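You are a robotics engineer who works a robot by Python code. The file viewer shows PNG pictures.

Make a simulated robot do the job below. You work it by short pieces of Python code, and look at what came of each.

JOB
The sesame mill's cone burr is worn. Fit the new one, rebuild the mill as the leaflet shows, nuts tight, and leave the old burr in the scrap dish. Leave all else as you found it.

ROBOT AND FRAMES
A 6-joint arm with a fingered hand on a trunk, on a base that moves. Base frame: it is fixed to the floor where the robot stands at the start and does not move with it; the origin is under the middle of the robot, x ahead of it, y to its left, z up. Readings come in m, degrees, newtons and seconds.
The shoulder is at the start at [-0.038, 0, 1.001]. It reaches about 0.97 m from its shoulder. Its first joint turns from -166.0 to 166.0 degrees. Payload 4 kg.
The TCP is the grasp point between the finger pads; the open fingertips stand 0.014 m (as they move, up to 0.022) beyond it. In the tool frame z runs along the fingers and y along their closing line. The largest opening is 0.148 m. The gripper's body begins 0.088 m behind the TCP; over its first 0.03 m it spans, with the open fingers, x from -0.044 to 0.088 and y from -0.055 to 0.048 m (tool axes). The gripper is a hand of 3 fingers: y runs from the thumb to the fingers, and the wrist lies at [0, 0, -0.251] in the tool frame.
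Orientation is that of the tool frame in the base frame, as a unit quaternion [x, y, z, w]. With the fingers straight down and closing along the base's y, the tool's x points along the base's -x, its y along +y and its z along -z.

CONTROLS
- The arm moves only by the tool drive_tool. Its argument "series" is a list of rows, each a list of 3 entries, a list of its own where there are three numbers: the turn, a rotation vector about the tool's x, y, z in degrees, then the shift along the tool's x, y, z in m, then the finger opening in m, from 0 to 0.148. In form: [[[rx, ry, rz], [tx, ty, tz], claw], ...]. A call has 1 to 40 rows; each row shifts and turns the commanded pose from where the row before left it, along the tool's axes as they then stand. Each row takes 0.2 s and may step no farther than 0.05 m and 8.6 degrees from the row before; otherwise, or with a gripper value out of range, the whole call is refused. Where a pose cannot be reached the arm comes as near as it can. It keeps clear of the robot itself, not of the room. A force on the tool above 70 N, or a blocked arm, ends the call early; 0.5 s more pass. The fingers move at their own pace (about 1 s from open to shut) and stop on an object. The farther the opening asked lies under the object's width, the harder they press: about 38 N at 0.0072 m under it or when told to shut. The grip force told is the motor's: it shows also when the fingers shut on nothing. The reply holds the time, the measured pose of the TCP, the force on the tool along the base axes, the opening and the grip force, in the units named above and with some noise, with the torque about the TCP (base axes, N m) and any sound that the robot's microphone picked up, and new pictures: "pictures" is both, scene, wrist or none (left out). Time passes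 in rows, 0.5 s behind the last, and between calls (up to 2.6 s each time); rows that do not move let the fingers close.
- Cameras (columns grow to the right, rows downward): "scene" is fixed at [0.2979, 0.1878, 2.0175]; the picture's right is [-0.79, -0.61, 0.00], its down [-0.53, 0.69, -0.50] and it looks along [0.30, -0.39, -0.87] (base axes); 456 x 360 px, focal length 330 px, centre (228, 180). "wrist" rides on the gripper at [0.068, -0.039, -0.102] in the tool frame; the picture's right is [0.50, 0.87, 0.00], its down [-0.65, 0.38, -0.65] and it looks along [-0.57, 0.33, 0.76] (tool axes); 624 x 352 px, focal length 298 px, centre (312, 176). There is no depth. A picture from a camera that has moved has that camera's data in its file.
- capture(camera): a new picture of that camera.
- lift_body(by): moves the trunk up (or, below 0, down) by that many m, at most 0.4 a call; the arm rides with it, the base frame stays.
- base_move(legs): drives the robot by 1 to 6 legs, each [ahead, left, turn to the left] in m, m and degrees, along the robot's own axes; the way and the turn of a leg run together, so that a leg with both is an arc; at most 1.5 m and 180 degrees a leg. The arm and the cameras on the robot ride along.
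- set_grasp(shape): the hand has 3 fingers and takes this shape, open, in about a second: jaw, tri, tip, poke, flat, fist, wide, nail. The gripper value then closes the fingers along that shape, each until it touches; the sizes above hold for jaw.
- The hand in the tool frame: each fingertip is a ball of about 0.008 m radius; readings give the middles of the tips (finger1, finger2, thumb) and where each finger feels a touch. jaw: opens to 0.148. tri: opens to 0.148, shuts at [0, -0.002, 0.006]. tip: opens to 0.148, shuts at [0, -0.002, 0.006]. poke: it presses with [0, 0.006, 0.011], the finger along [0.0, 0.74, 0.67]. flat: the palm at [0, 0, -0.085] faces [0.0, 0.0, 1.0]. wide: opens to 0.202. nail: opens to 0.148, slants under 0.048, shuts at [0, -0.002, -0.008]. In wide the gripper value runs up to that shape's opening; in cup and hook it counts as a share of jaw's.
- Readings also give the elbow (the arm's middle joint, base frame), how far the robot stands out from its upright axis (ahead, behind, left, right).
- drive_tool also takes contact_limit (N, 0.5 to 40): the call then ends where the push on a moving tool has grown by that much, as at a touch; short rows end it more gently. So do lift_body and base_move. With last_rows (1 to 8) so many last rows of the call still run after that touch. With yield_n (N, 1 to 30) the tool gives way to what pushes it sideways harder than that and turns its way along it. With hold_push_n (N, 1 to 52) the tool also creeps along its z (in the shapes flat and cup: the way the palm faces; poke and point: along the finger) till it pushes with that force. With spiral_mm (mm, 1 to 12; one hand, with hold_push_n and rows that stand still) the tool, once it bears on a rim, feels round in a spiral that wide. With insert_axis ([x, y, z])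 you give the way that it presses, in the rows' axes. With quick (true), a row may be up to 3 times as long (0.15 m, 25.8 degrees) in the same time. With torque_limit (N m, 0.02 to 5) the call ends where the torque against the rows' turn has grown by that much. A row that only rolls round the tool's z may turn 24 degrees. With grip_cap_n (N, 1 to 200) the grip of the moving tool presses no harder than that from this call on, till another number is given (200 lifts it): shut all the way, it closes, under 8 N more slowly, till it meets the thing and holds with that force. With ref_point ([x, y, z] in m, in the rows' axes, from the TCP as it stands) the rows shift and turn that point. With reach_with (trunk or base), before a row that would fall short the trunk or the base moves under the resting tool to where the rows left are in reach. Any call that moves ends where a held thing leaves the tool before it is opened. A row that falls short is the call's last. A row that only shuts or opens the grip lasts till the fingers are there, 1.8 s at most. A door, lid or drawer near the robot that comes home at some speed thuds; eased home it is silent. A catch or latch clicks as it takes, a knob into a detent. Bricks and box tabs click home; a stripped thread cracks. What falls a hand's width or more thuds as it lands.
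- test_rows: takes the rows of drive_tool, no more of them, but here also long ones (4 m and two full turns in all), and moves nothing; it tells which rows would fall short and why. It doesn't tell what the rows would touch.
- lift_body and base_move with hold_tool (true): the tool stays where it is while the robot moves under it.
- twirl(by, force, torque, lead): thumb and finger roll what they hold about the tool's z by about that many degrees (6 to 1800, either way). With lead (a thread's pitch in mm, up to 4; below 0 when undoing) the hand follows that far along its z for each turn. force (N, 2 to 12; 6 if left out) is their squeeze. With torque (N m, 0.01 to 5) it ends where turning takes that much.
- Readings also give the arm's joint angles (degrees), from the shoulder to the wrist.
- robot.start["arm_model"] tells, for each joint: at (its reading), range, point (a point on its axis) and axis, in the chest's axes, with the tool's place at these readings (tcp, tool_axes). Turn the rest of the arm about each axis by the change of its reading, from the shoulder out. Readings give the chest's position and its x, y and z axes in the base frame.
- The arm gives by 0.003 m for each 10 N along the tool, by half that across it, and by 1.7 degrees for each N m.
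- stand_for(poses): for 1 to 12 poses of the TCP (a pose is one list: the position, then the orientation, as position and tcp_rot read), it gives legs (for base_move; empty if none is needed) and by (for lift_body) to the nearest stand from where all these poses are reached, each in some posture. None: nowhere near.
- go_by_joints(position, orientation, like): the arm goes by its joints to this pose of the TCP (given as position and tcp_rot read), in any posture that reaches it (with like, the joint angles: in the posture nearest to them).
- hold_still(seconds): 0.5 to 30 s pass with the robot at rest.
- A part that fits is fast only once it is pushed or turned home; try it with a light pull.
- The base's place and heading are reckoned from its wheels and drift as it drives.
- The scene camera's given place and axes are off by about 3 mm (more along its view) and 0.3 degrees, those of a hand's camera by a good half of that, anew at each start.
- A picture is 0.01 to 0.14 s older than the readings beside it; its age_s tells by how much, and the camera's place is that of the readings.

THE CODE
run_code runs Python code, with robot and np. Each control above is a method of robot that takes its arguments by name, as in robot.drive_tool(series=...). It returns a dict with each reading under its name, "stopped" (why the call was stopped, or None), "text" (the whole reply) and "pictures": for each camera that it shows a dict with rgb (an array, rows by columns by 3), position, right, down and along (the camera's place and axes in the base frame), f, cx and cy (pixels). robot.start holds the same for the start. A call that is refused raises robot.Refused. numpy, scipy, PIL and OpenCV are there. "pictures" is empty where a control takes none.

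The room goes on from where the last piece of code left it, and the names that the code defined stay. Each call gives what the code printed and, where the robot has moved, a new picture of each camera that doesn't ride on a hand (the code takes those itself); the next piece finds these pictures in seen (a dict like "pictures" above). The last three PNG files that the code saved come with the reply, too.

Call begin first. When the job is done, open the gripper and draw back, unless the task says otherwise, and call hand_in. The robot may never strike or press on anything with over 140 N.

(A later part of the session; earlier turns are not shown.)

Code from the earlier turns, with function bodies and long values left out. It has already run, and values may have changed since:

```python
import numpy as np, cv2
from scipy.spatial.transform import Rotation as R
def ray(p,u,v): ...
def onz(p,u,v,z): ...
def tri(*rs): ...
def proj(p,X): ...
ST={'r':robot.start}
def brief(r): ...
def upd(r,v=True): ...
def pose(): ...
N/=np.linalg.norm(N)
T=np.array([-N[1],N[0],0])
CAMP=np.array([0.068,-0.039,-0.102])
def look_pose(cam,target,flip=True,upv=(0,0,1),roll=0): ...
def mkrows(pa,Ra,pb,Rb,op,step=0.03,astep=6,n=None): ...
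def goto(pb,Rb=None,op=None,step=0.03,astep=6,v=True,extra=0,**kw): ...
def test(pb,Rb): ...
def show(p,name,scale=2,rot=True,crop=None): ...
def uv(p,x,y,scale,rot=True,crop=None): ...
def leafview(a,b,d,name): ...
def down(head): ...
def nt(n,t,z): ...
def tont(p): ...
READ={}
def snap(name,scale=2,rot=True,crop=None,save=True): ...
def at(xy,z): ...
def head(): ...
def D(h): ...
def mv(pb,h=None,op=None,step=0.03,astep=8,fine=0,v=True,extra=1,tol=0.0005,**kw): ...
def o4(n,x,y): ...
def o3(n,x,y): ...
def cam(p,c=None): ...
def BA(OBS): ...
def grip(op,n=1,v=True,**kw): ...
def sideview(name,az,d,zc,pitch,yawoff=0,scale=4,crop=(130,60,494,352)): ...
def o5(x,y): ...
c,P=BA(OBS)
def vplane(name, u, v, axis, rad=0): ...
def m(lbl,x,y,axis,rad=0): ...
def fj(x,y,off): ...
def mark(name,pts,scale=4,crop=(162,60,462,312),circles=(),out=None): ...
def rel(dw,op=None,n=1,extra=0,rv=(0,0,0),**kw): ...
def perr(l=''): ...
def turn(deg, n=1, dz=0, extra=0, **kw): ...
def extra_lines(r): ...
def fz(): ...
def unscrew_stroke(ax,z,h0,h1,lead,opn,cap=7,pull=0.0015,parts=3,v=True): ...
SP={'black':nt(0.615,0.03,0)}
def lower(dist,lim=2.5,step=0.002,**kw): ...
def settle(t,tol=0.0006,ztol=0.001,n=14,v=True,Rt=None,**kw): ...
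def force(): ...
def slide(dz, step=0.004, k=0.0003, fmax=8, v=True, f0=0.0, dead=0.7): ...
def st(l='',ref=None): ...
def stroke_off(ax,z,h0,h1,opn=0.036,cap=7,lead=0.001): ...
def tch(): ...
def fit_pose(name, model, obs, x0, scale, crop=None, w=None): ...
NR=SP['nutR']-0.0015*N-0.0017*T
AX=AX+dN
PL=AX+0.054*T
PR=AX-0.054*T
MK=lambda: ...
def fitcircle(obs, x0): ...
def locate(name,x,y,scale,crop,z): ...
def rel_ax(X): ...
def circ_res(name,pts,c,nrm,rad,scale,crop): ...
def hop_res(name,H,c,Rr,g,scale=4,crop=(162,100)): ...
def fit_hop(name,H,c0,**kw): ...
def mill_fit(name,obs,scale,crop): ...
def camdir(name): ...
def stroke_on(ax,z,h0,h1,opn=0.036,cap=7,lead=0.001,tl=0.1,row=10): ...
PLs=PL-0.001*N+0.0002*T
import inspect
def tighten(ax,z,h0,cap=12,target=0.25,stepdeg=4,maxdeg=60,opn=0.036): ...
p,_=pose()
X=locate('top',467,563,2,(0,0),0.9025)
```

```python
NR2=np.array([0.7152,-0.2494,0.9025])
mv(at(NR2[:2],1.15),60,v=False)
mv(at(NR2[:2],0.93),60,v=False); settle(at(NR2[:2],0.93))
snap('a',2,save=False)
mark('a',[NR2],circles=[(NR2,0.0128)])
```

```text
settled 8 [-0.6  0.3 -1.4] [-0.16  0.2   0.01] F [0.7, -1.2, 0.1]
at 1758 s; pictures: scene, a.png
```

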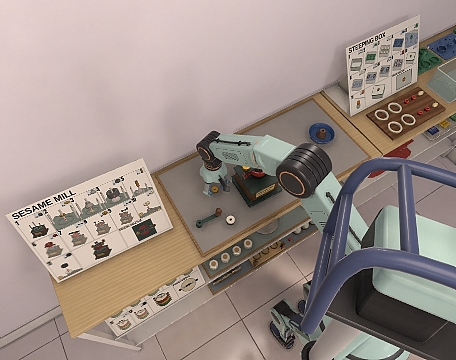

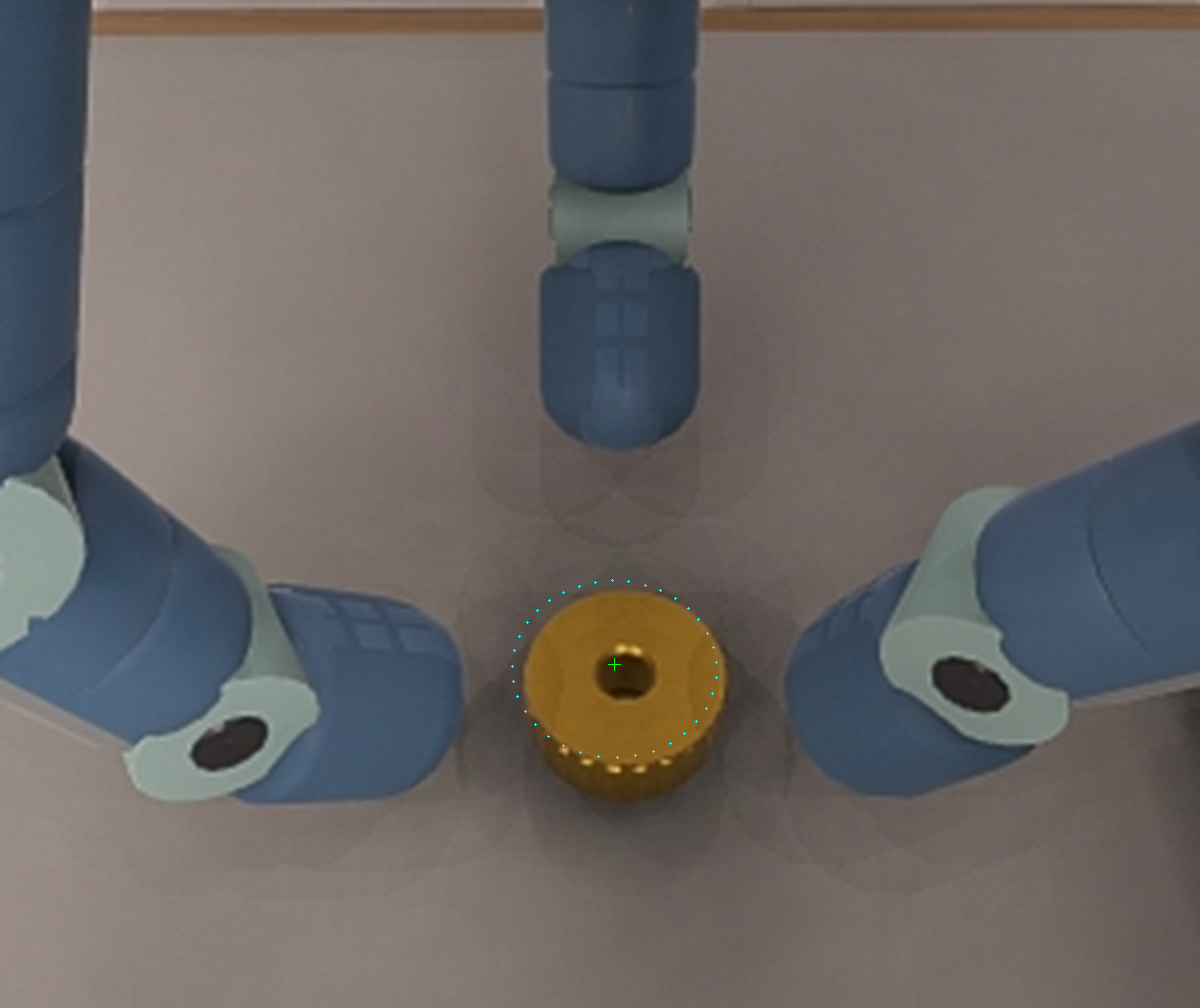

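```python
X=locate('a',625,673,4,(162,60),0.9025); print((tont(X-NR2)*1000).round(1))
NR3=NR2+(X-NR2)*0.8
mv(at(NR3[:2],0.910),60,v=False,step=0.01); settle(at(NR3[:2],0.9052),ztol=0.0007)
snap('b',2,save=False); mark('b',[NR3],circles=[(NR3,0.0128)])
st()
```

```text
[-1.3 -1.4  0. ]
settled 9 [ 0.7 -0.  -0.2] [0.26 0.01 0.11] F [-0.5, 0.0, 0.1]
 h 59.9 [ 57.4  96.4 905. ] F [-0.5  0.   0.1] T [0.0, -0.02, -0.01] w 0.0394 g 0.1
at 1766 s; pictures: scene, b.png
```

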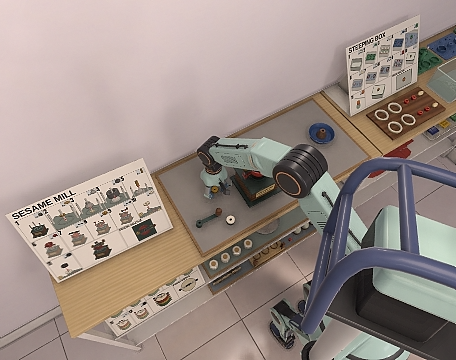

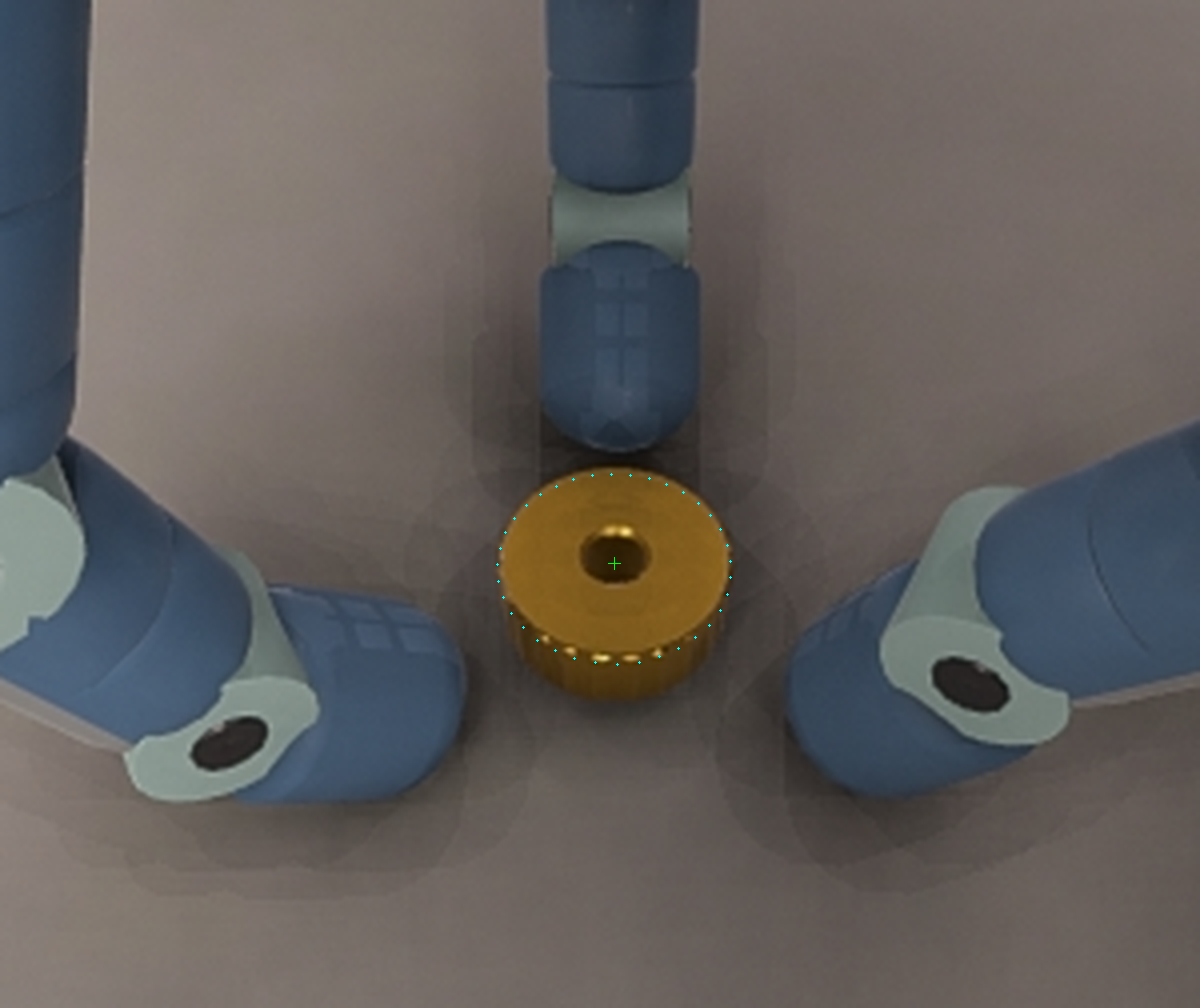

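```python
grip(0.0,4,grip_cap_n=7); st('grip')
rel(np.array([0,0,0.02]),n=4,extra=1); st('lift')
snap('b',2,save=False)
p,Rr=pose()
mark('b',[p+Rr.apply([0,0,0.0025])],circles=[(p+Rr.apply([0,0,0.0025]),0.0128)])
print(ST['r']['fingertips'],ST['r']['touch'] if 'touch' in ST['r'] else '')
```

```text
op 0.0 w 0.0164 F 4.7 [[0.0162, 0.0096, 0.0065], [-0.0165, 0.0104, 0.0071], [-0.0003, -0.0156, 0.0062]] [0.6, -1.0, -0.1] None ['touch: [[0.0104, 0.0067, 0.0061], [-0.0108, 0.0072, 0.0073], [-0.0009, -0.0112, 0.0066]]']
grip h 59.9 [ 57.1  96.2 905.3] F [ 0.1 -0.3  0.1] T [0.0, 0.01, -0.01] w 0.0164 g 4.7 
lift h 59.9 [ 56.9  95.7 925.7] F [ 0.7 -0.2 -0.8] T [0.02, 0.03, 0.02] w 0.0175 g 4.8 
[[0.0157, 0.0095, 0.0048], [-0.0165, 0.0104, 0.0071], [-0.0003, -0.0156, 0.0062]] [[0.011, 0.0068, 0.0058], [-0.0103, 0.007, 0.0068], [-0.0003, -0.0116, 0.0068]]
at 1768 s; pictures: scene, b.png
```

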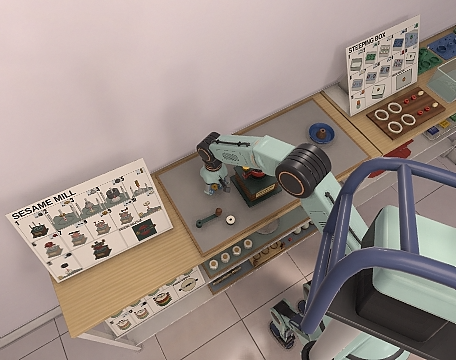

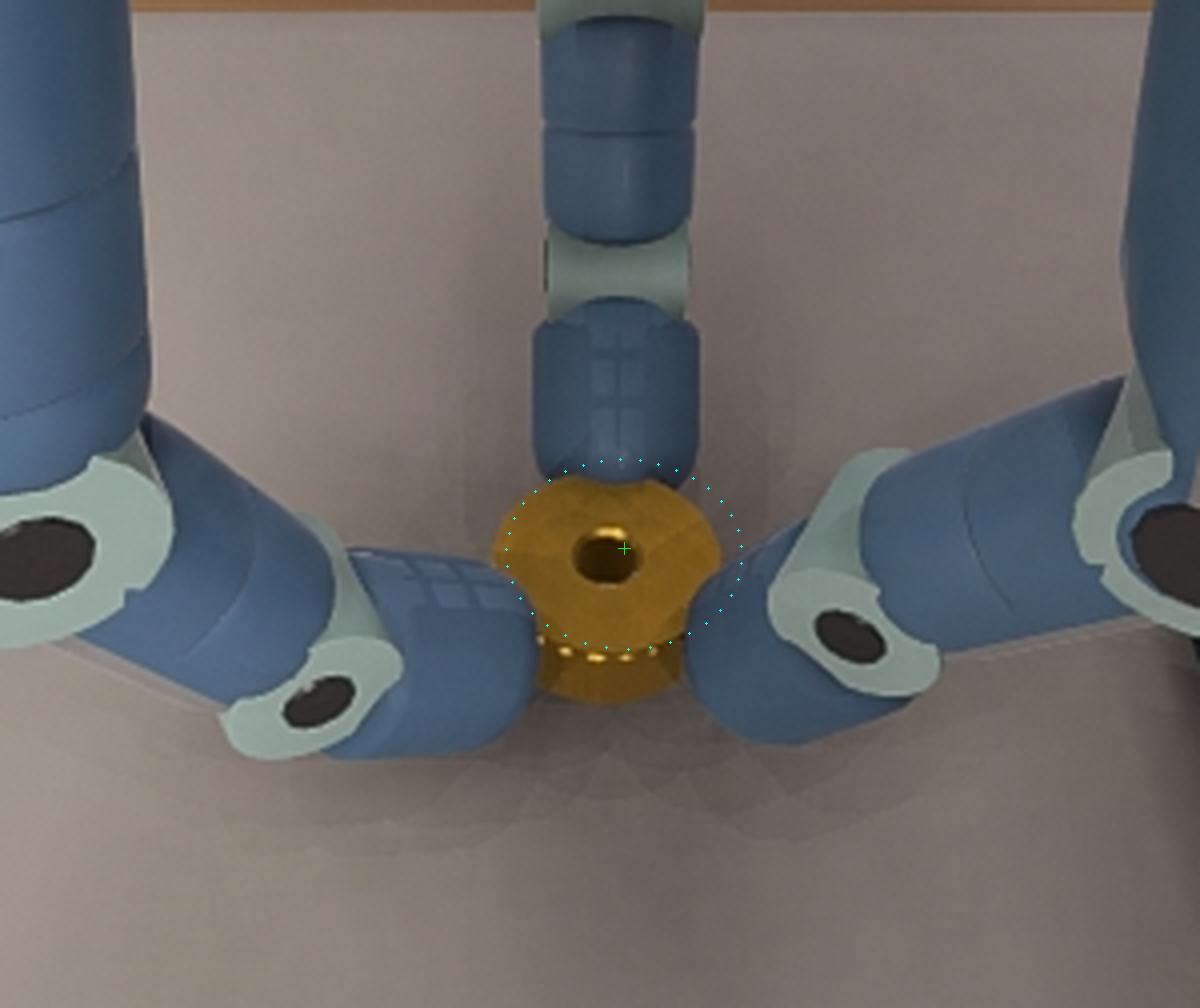

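```python
p,_=pose()
mv(at(p[:2],1.15),60,v=False)
PRs=PR-0.004*N+0.001*T
mv(at(PRs,1.15),125,v=False,astep=6)
mv(at(PRs,1.105),125,v=False,step=0.015); settle(at(PRs,1.105))
st()
snap('c',2,save=False)
p,Rr=pose()
mark('c',[at(PRs,1.063),at(AX,1.1),at(PL,1.0663)],circles=[(p+Rr.apply([0,0,0.0025]),0.0128)],crop=(162,40,462,312))
```

```text
settled 11 [0.4 0.7 0.2] [ 0.01 -0.11  0.08] F [0.0, 0.6, -1.4]
 h 124.9 [  -3.9 -106.2 1105.2] F [ 0.   0.6 -1.4] T [0.0, -0.02, -0.01] w 0.0169 g 4.7
at 1782 s; pictures: scene, c.png
```

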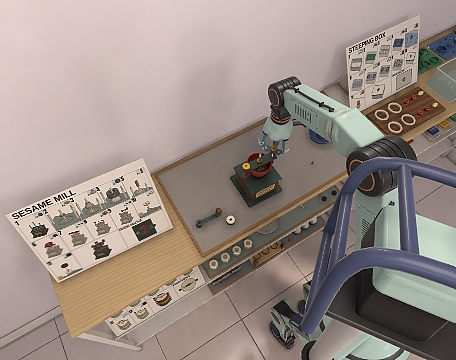

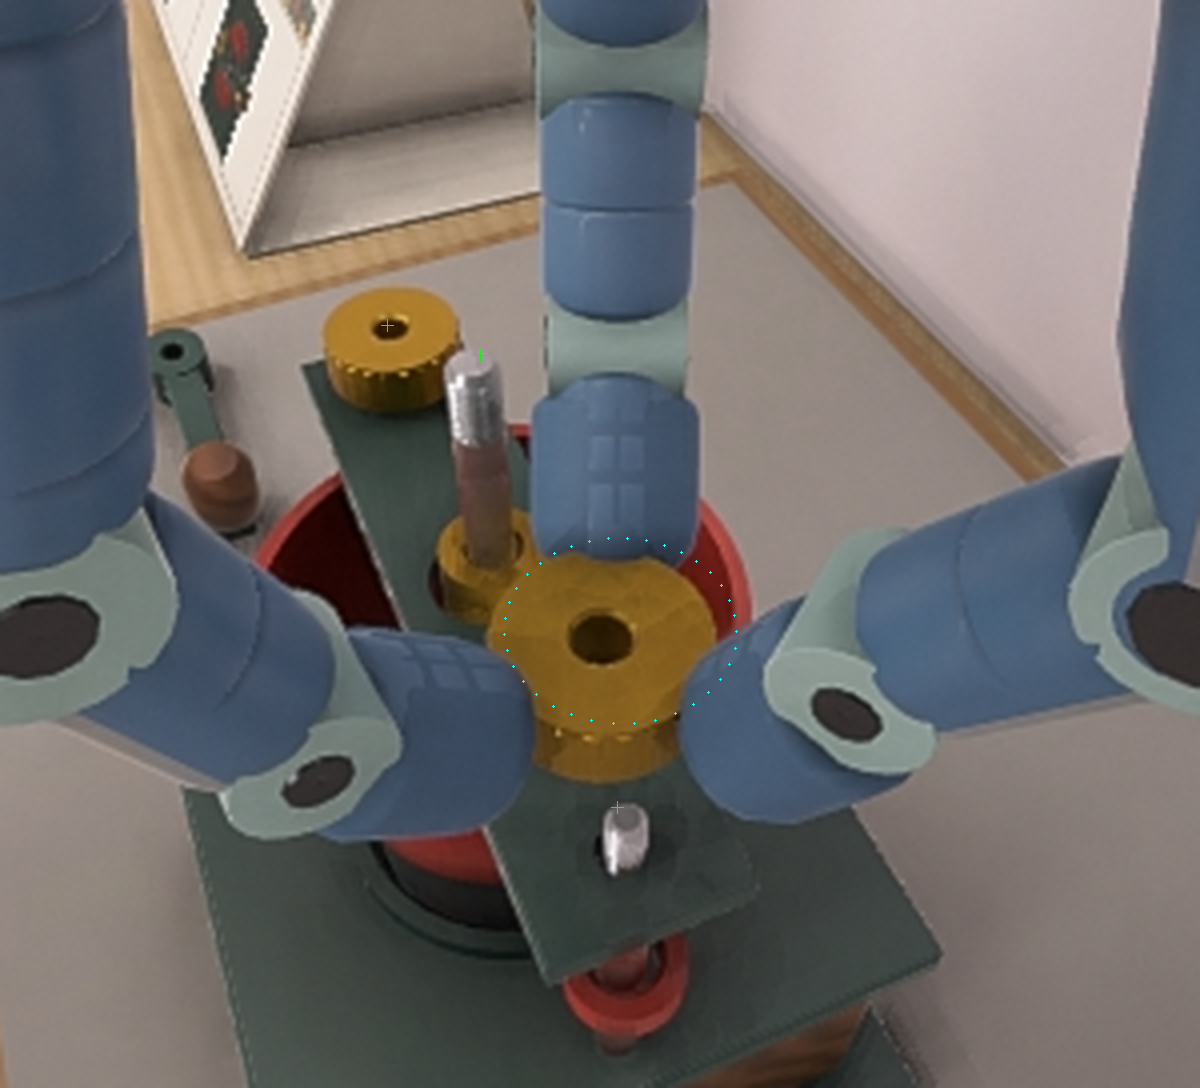

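```python
p,Rr=pose()
Xn=locate('c',601,638,4,(162,40),p[2]-0.0028); Xs=locate('c',626,816,4,(162,40),1.063)
print('nut',rel_ax(Xn),'stud',rel_ax(Xs),'tcp',rel_ax(p),'in tool',(Rr.inv().apply(Xn-p)*1000).round(1))
print('shaft',rel_ax(locate('c',473,362,4,(162,40),1.1)),'L',rel_ax(locate('c',391,327,4,(162,40),1.0663)))
offn=Xn-p
tgt=at((Xs-offn)[:2],1.088)
mv(tgt+[0,0,0.004],125,v=False,step=0.008); settle(tgt)
snap('c2',2,save=False)
p,Rr=pose()
mark('c2',[Xs,p+offn],circles=[(p+offn,0.0125),(p+offn-[0,0,0.013],0.0125)],crop=(232,150,392,290),scale=7)
```

```text
nut [  -6.5  -52.7 1102.4] stud [  -3.5  -54.7 1063. ] tcp [  -3.9  -52.2 1105.2] in tool [2.4 1.  2.8]
shaft [  -1.4   -0.9 1100. ] L [   0.4   53.  1066.3]
settled 5 [ 0.2 -0.4  0.4] [-0.11 -0.01  0.08] F [0.0, -0.4, 0.1]
at 1787 s; pictures: scene, c2.png
```

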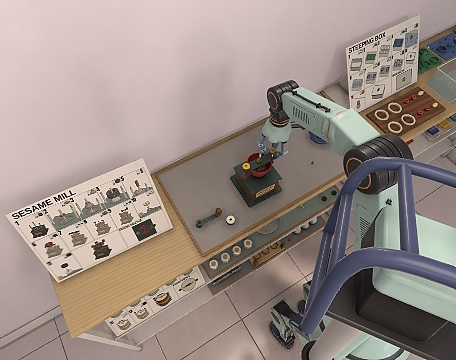

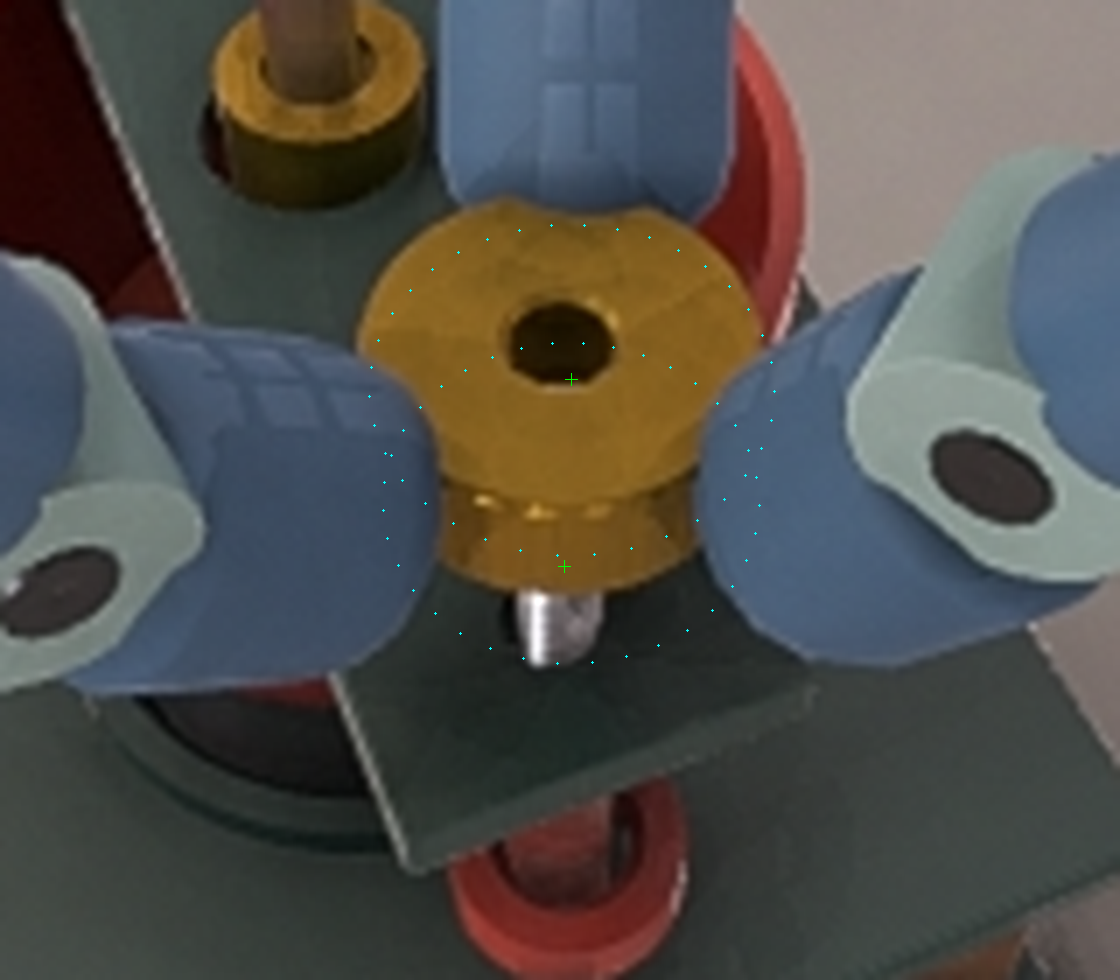

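```python
def captcp(name):
    q=cam(name); Rr=READ[name]
    Rq=R.from_quat(Rr['tcp_rot'])
    return np.array(q['position'])-Rq.apply(CAMP)
print(type(cam('c2')), list(cam('c2').keys()) if isinstance(cam('c2'),dict) else '')
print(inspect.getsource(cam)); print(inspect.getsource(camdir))
for nm in ('c','c2'):
    print(nm,(captcp(nm)-np.array(READ[nm]['position']))*1000)
pc=captcp('c2')
Xn=locate('c2',561,343,7,(232,150),pc[2]-0.0028)
Xb=locate('c2',557,667,7,(232,150),1.0528)
print(rel_ax(Xn),rel_ax(Xb),camdir('c2'))
pc1=captcp('c')
Xn1=locate('c',601,638,4,(162,40),pc1[2]-0.0028); print(rel_ax(Xn1), (Xn1-pc1)*1000,(Xn-pc)*1000)
```

```text
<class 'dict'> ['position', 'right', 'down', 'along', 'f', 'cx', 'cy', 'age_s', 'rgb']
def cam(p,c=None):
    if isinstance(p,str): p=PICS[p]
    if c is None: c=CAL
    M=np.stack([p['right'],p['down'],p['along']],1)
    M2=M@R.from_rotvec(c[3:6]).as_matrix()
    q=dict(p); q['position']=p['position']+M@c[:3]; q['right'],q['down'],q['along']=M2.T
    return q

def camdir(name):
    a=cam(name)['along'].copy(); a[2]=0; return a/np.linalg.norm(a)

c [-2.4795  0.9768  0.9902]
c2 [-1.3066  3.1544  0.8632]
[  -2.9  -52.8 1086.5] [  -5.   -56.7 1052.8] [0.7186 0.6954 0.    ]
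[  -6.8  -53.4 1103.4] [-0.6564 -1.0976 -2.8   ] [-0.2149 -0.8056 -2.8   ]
at 1787 s; pictures: none, as the robot has not moved
```

```python
rel(-0.0005*N-0.0008*T+np.array([0,0,-0.006]),n=3,extra=2); st('pre')
r=lower(0.012,lim=2.5,step=0.0015)
print(r['stopped'])
snap('c3',7,crop=(232,150,392,290))
```

```text
pre h 124.9 [   0.7 -108.9 1082.7] F [ 0.3  0.2 -0.4] T [0.01, 0.0, 0.0] w 0.0178 g 4.7 
lower h 124.9 [  -2.9 -108.4 1073.8] F [1.2 0.3 0. ] T [0.0, -0.04, 0.0] w 0.0185 g 6.7 ['stopped in row 7: the force on the tool changed by as much as was aske']
stopped in row 7: the force on the tool changed by as much as was asked; the commanded pose now lies on the row's line, as far along as the tool got
at 1790 s; pictures: scene, c3.png
```

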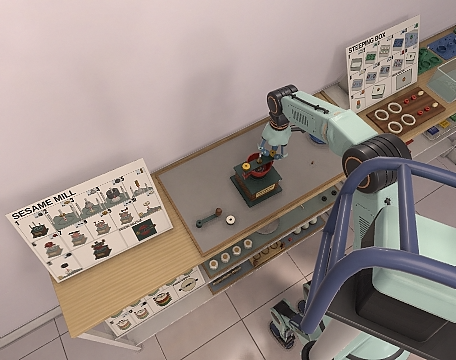

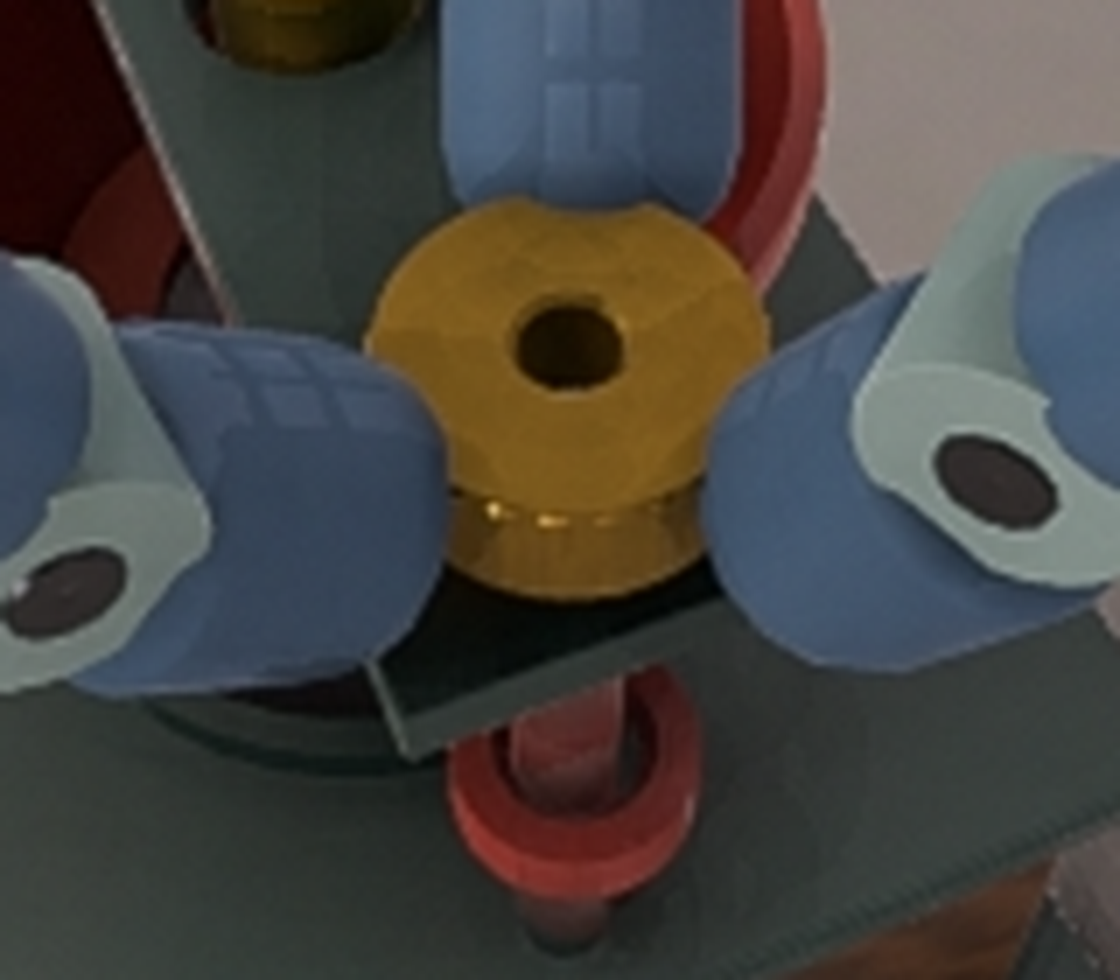

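```python
for i in range(3):
    rel(np.array([0,0,-0.0005]),extra=3); st('push')
    if force()[2]>1.2: break
ha=head()
r=turn(70,n=10,dz=-0.0003,extra=2,torque_limit=0.1); st('turned'); onR=ha-head()
```

```text
push h 124.9 [  -2.9 -108.5 1073.9] F [ 1.6 -0.5  0.2] T [-0.02, -0.02, -0.03] w 0.0174 g 7.1 
push h 124.9 [  -2.9 -108.6 1073.4] F [ 0.9 -0.2  1.9] T [0.01, -0.03, 0.0] w 0.0183 g 7.2 
turned h 54.9 [  -2.8 -108.1 1072.7] F [-3.2 -0.7 -0.8] T [0.0, 0.01, 0.02] w 0.0179 g 7.1
at 1794 s; pictures: scene
```

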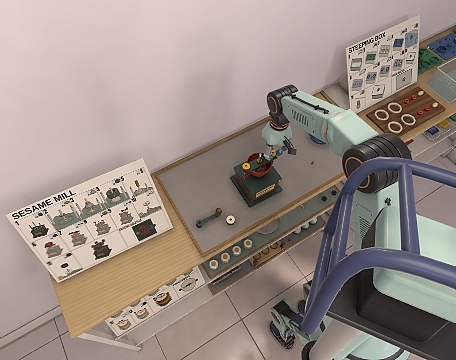

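```python
rel(np.array([-0.001,-0.0002,0]),extra=3); st('centre')
for i in range(3):
    rel(np.array([0,0,0.0007]),extra=3); st('pull')
    if force()[2]<-2.0: break
snap('c3',7,crop=(232,150,392,290))
```

```text
centre h 55.1 [  -3.3 -108.4 1072.9] F [-1.9 -0.3 -0.6] T [-0.06, 0.0, 0.0] w 0.0174 g 5.2 
pull h 55.1 [  -3.1 -108.5 1072.8] F [-2.9 -0.1 -0.3] T [-0.02, 0.03, 0.01] w 0.0181 g 7.0 
pull h 55.1 [  -3.3 -108.3 1073. ] F [-2.7 -1.1 -2. ] T [0.01, 0.04, 0.01] w 0.018 g 7.1
at 1798 s; pictures: scene, c3.png
```

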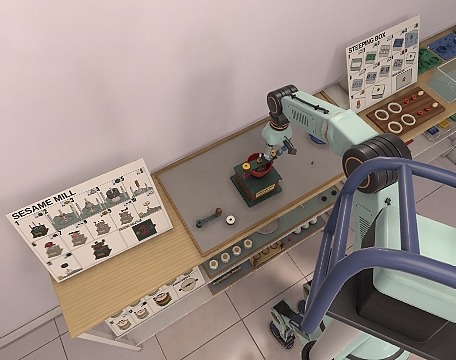

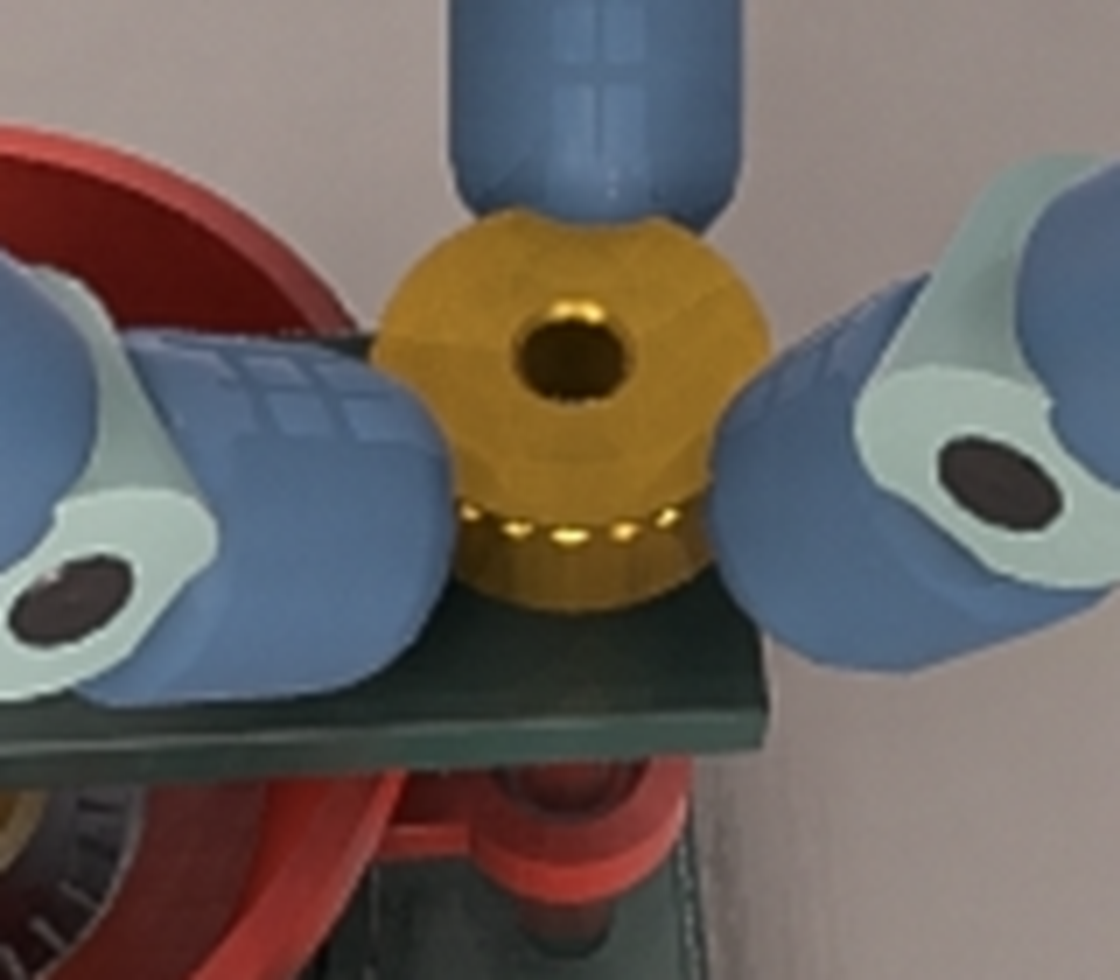

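```python
rel(np.array([0,0,-0.001]),extra=2)
PRs=AX-0.0042*N-0.054*T
for k in range(7):
    res,d=stroke_on(PRs,max(1.0688,1.0724-onR/360*0.001),125,55); onR+=d
    print(res,round(d),round(onR))
    if res!='ok': break
snap('c3',7,crop=(232,150,392,290))
```

```text
on h 54.8 [  -5.5 -106.3 1071. ] F [1.9 2.  0.1] T [0.01, -0.04, 0.04] w 0.02 g 7.5 
ok 70 140
on h 55.3 [  -4.2 -108.3 1072. ] F [0.5 1.1 0. ] T [0.0, -0.01, 0.04] w 0.0212 g 4.9 
ok 70 210
on h 55.1 [  -5.1 -107.2 1071.8] F [ 1.8  1.9 -0.3] T [0.02, -0.06, 0.0] w 0.0217 g 7.1 
ok 70 280
on h 54.9 [  -2.7 -107.8 1070.3] F [ 0.7 -0.5  0.7] T [-0.01, 0.0, 0.03] w 0.0198 g 4.6 
ok 70 350
on h 54.9 [  -4.8 -107.8 1071.3] F [1.3 1.7 0.1] T [0.0, 0.01, 0.05] w 0.0188 g 5.1 
ok 70 420
on h 55.0 [  -4.4 -106.4 1070.4] F [ 0.2  0.3 -0.4] T [0.0, 0.01, 0.04] w 0.0185 g 4.9 
ok 70 490
on h 54.8 [  -3.3 -106.4 1070.6] F [1.4 3.7 0.3] T [0.03, 0.0, 0.06] w 0.021 g 7.2 
ok 70 560
at 1856 s; pictures: scene, c3.png
```

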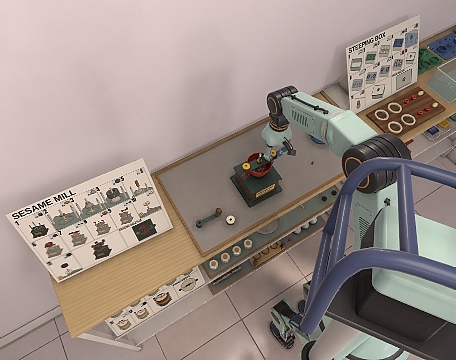

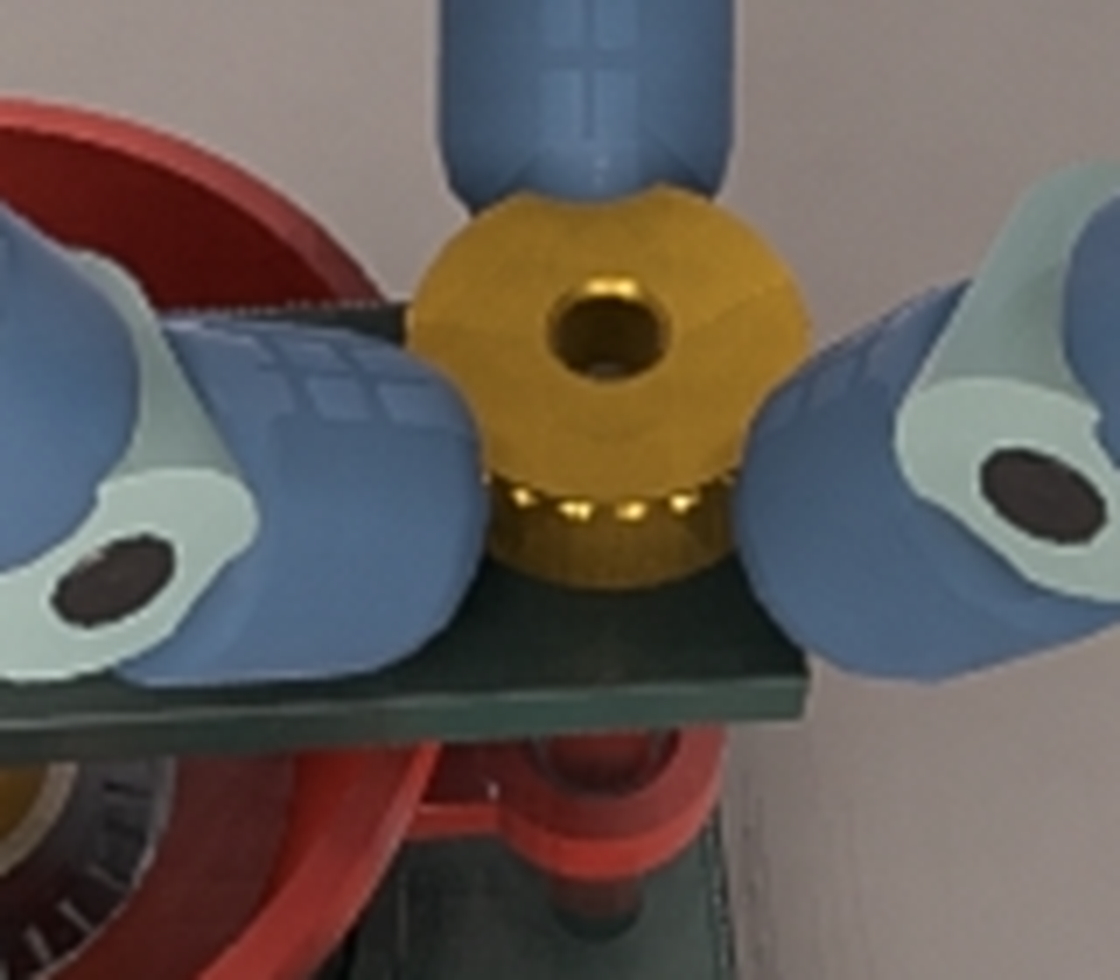

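```python
PRs=PRs+np.array([0.0004,0.0005,0])[:len(PRs)]
for k in range(8):
    res,d=stroke_on(PRs,max(1.0688,1.0724-onR/360*0.001),125,55); onR+=d
    print(res,round(d),round(onR))
    if res!='ok': break
snap('c3',7,crop=(232,150,392,290))
```

```text
on h 55.0 [  -4.5 -107.1 1071.3] F [0.4 0.1 2.4] T [0.0, 0.0, 0.04] w 0.0203 g 6.9 
ok 70 630
on h 55.3 [  -3.1 -106.8 1070.2] F [ 1.8  1.2 -0.4] T [-0.01, 0.03, 0.01] w 0.02 g 7.6 
ok 70 700
on h 54.9 [  -5.  -107.7 1071. ] F [ 1.6 -0.9  0.4] T [0.01, -0.01, 0.05] w 0.0196 g 7.2 
ok 70 770
on h 54.6 [  -3.1 -106.8 1069.6] F [ 1.4 -0.6  0.2] T [-0.01, -0.04, -0.02] w 0.0185 g 7.4 
ok 70 840
on h 55.0 [  -3.2 -107.3 1069.2] F [-0.3  0.1 -0.1] T [-0.02, 0.01, 0.04] w 0.0213 g 7.0 
ok 70 910
on h 55.1 [  -3.4 -106.3 1067.4] F [ 1.1  0.9 -0.1] T [0.01, 0.03, 0.04] w 0.0205 g 4.6 
ok 70 980
on h 54.9 [  -3.1 -107.2 1070. ] F [ 3.3 -0.5 -0.2] T [0.01, -0.03, 0.03] w 0.0197 g 7.1 
ok 70 1050
on h 55.0 [  -3.6 -106.8 1069. ] F [ 3.3 -0.8  0.2] T [-0.03, 0.0, 0.03] w 0.0206 g 6.8 
ok 70 1120
at 1927 s; pictures: scene, c3.png
```

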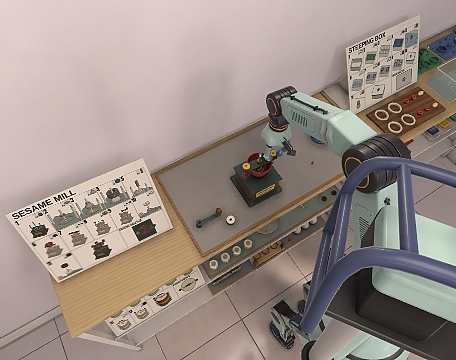

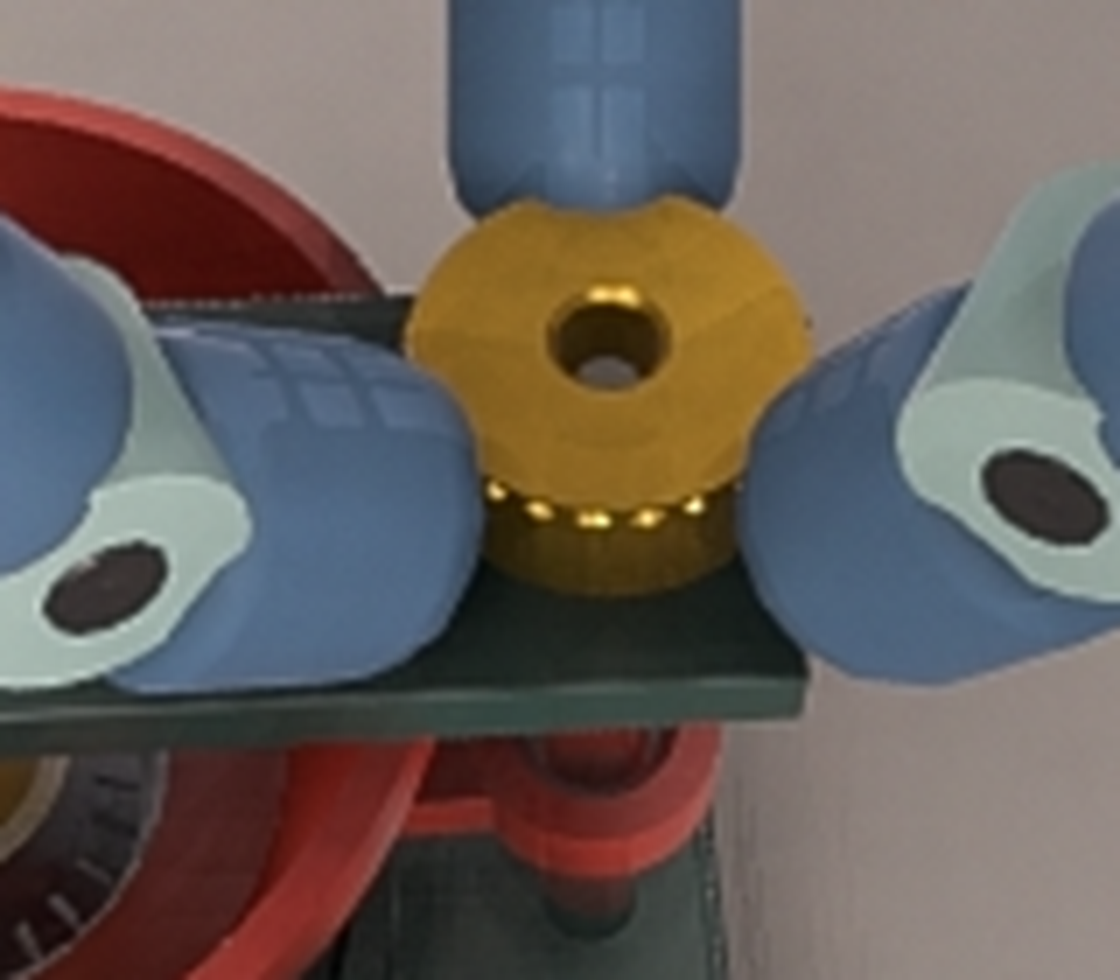

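```python
if res=='ok':
  for k in range(8):
    res,d=stroke_on(PRs,max(1.0688,1.0724-onR/360*0.001),125,55); onR+=d
    print(res,round(d),round(onR))
    if res!='ok': break
snap('c3',7,crop=(232,150,392,290))
```

```text
on h 54.6 [  -3.7 -107.4 1068.3] F [ 0.6 -0.1 -0.3] T [0.0, 0.0, 0.02] w 0.0206 g 6.5 
ok 70 1190
on h 54.9 [  -3.9 -107.3 1068.8] F [ 0.5  0.5 -0.2] T [-0.01, -0.02, 0.02] w 0.0206 g 6.5 
ok 70 1260
on h 54.9 [  -4.1 -105.8 1069.1] F [3.  1.5 0.2] T [-0.02, -0.07, 0.03] w 0.0201 g 7.2 
ok 70 1330
on h 54.6 [  -3.5 -107.  1068.9] F [ 2.6  2.1 -0.1] T [0.03, -0.05, 0.05] w 0.0175 g 6.9 
ok 70 1401
on h 55.0 [  -2.2 -107.3 1067.3] F [0.  0.4 0.1] T [-0.01, 0.01, 0.05] w 0.0203 g 6.4 
ok 70 1471
on h 55.0 [  -4.8 -107.7 1069.1] F [ 0.4  0.3 -0.7] T [0.0, -0.01, 0.12] w 0.0199 g 7.4 ['stopped in row 8: the torque grew by the amount asked; the commanded p']
torque 70 1541
at 1977 s; pictures: scene, c3.png
```

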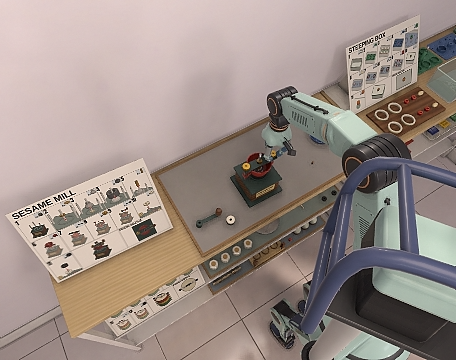

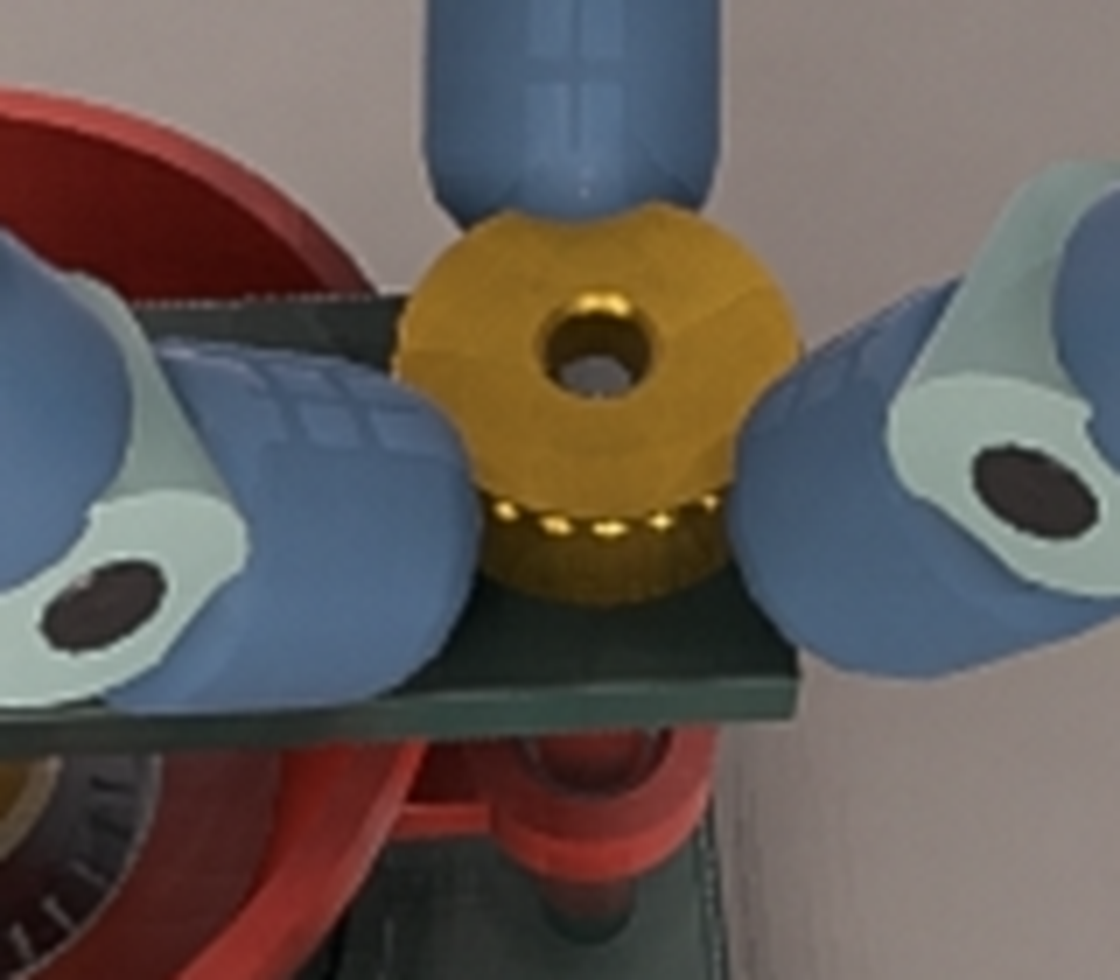

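```python
t=tighten(PRs,1.0682,120,cap=15,target=0.27,maxdeg=60)
snap('a',3,crop=(162,100,462,300))
```

```text
gripped h 120.2 [  -3.8 -108.6 1067.9] F [ 0.5 -0.3  0.4] T [-0.02, 0.01, 0.03] w 0.0197 g 15.3 
4 [-0.02, -0.02, 0.03] [ 1.2 -0.4  0.1] 0.0198 15.2 [0.0002, -0.0169, 0.0054] []
8 [-0.02, -0.03, 0.08] [ 1.3 -1.  -0.1] 0.0198 14.8 [0.0002, -0.0169, 0.0054] []
12 [-0.04, -0.03, 0.14] [ 0.8 -0.1  0.4] 0.0198 15.2 [0.0002, -0.0169, 0.0054] []
16 [-0.03, 0.01, 0.11] [ 0.1 -1.4 -0.1] 0.0196 15.1 [-0.0001, -0.0154, 0.0056] []
20 [0.0, -0.04, 0.08] [ 1.4 -2.8 -0.3] 0.0194 15.3 [-0.0005, -0.0166, 0.005] []
24 [0.06, 0.0, 0.11] [ 1.8 -3.5 -0.3] 0.0196 15.3 [-0.0002, -0.0147, 0.0051] []
28 [0.0, 0.0, 0.07] [ 1.  -3.8  0. ] 0.0197 15.0 [-0.0002, -0.0147, 0.0051] []
32 [-0.02, -0.04, 0.1] [-0.1 -4.8  0.2] 0.0194 14.5 [-0.0005, -0.0143, 0.005] []
36 [-0.01, 0.01, 0.19] [-2.2 -2.   0.1] 0.0194 15.0 [-0.0005, -0.0143, 0.005] []
40 [-0.05, 0.05, 0.17] [-3.6 -3.2  0.1] 0.0194 15.3 [-0.0005, -0.0143, 0.005] []
44 [0.02, 0.04, 0.2] [-3.3 -2.3 -0.1] 0.0194 15.0 [-0.0005, -0.0143, 0.005] []
48 [-0.03, -0.01, 0.2] [-1.8 -2.7  0.3] 0.0178 14.6 [-0.0005, -0.0143, 0.005] []
52 [-0.02, 0.01, 0.24] [-2.2 -1.7  0.3] 0.0182 15.4 [-0.0005, -0.0143, 0.005] []
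56 [0.0, 0.0, 0.06] [ 6.2 -3.2  0.6] 0.0157 15.4 [0.0, -0.0151, 0.0064] []
60 [-0.06, 0.02, 0.11] [ 8.2 -3.6  0.2] 0.0144 15.2 [0.0, -0.0151, 0.0064] []
at 2002 s; pictures: scene, a.png
```

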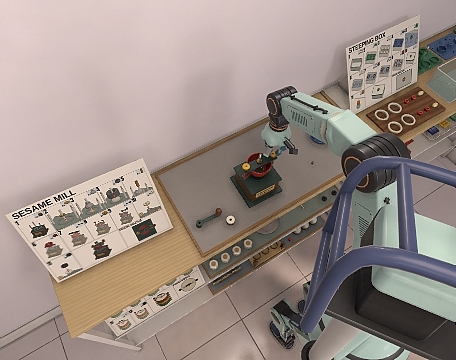

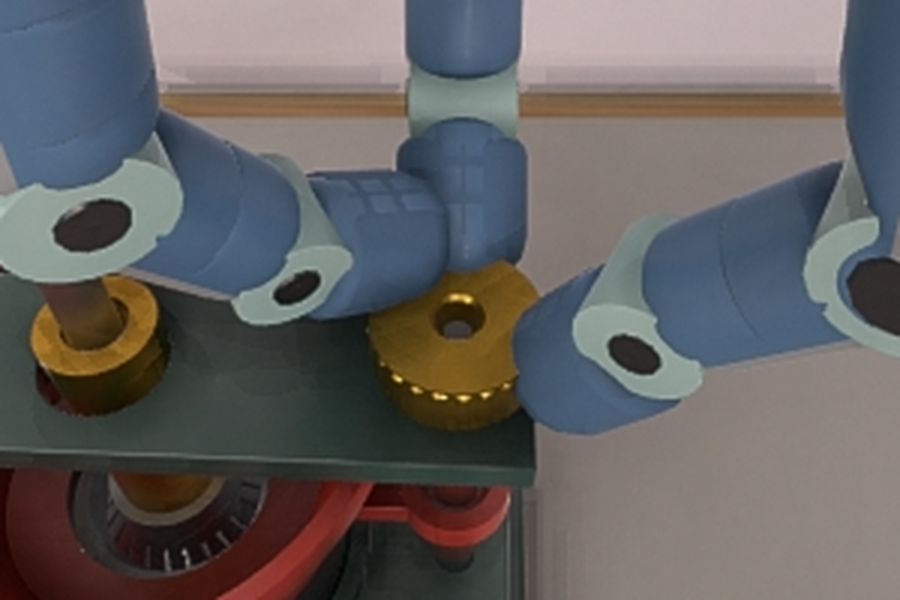

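```python
grip(0.04,3)
def tighten(ax,z,h0,cap=12,target=0.25,stepdeg=4,maxdeg=60,opn=0.036):
    grip(opn,1,v=False)
    mv(at(ax,z),h0,v=False,astep=8); settle(at(ax,z),tol=0.0008,ztol=0.0009,n=6,v=False)
    grip(0.0,4,v=False,grip_cap_n=cap); st('gripped')
    tot=0; w0=ST['r']['gripper_width']
    while tot<maxdeg:
        r=turn(stepdeg,n=1,extra=3); tot+=stepdeg
        snd=[l for l in r['text'].split('\n') if 'sound' in l or 'crack' in l]
        print(tot,r['ft_torque'],np.round(force(),1),r['gripper_width'],r['grip_force'],snd)
        if r['stopped'] or r['ft_torque'][2]>=target or snd or r['gripper_width']<w0-0.0025 or np.linalg.norm(force())>6: break
    return tot
t=tighten(PRs,1.0682,100,cap=15,target=0.28,maxdeg=36)
snap('a',3,crop=(162,100,462,300))
```

```text
op 0.04 w 0.0414 F 0.1 [[0.0248, 0.0146, 0.0057], [-0.0234, 0.0141, 0.004], [-0.0006, -0.0278, 0.0058]] [0.3, -0.5, -0.3] None []
gripped h 99.6 [  -2.9 -107.5 1067.5] F [ 0.2 -0.1  0. ] T [-0.02, 0.02, 0.05] w 0.0216 g 13.2 
4 [-0.02, 0.04, 0.06] [ 0.2  0.1 -0.2] 0.0216 15.0 []
8 [-0.02, -0.01, 0.06] [-0.3 -0.3 -1.2] 0.0215 14.8 []
12 [0.02, -0.01, 0.13] [-0.6 -0.2 -0.5] 0.0208 15.3 []
16 [-0.04, 0.0, 0.16] [-0.3  0.4 -0.5] 0.0211 14.6 []
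20 [-0.02, 0.01, 0.16] [-2.6 -2.6 -1.3] 0.0204 15.3 []
24 [0.02, 0.01, 0.19] [-2.6 -3.  -0. ] 0.0208 14.8 []
28 [0.03, 0.0, 0.16] [-2.5 -4.6  0.2] 0.0207 14.7 []
32 [-0.04, 0.02, 0.26] [-3.2 -4.3 -0. ] 0.0206 15.3 []
36 [-0.01, -0.01, 0.22] [-3.3 -4.5  0. ] 0.0206 14.8 []
at 2021 s; pictures: scene, a.png
```

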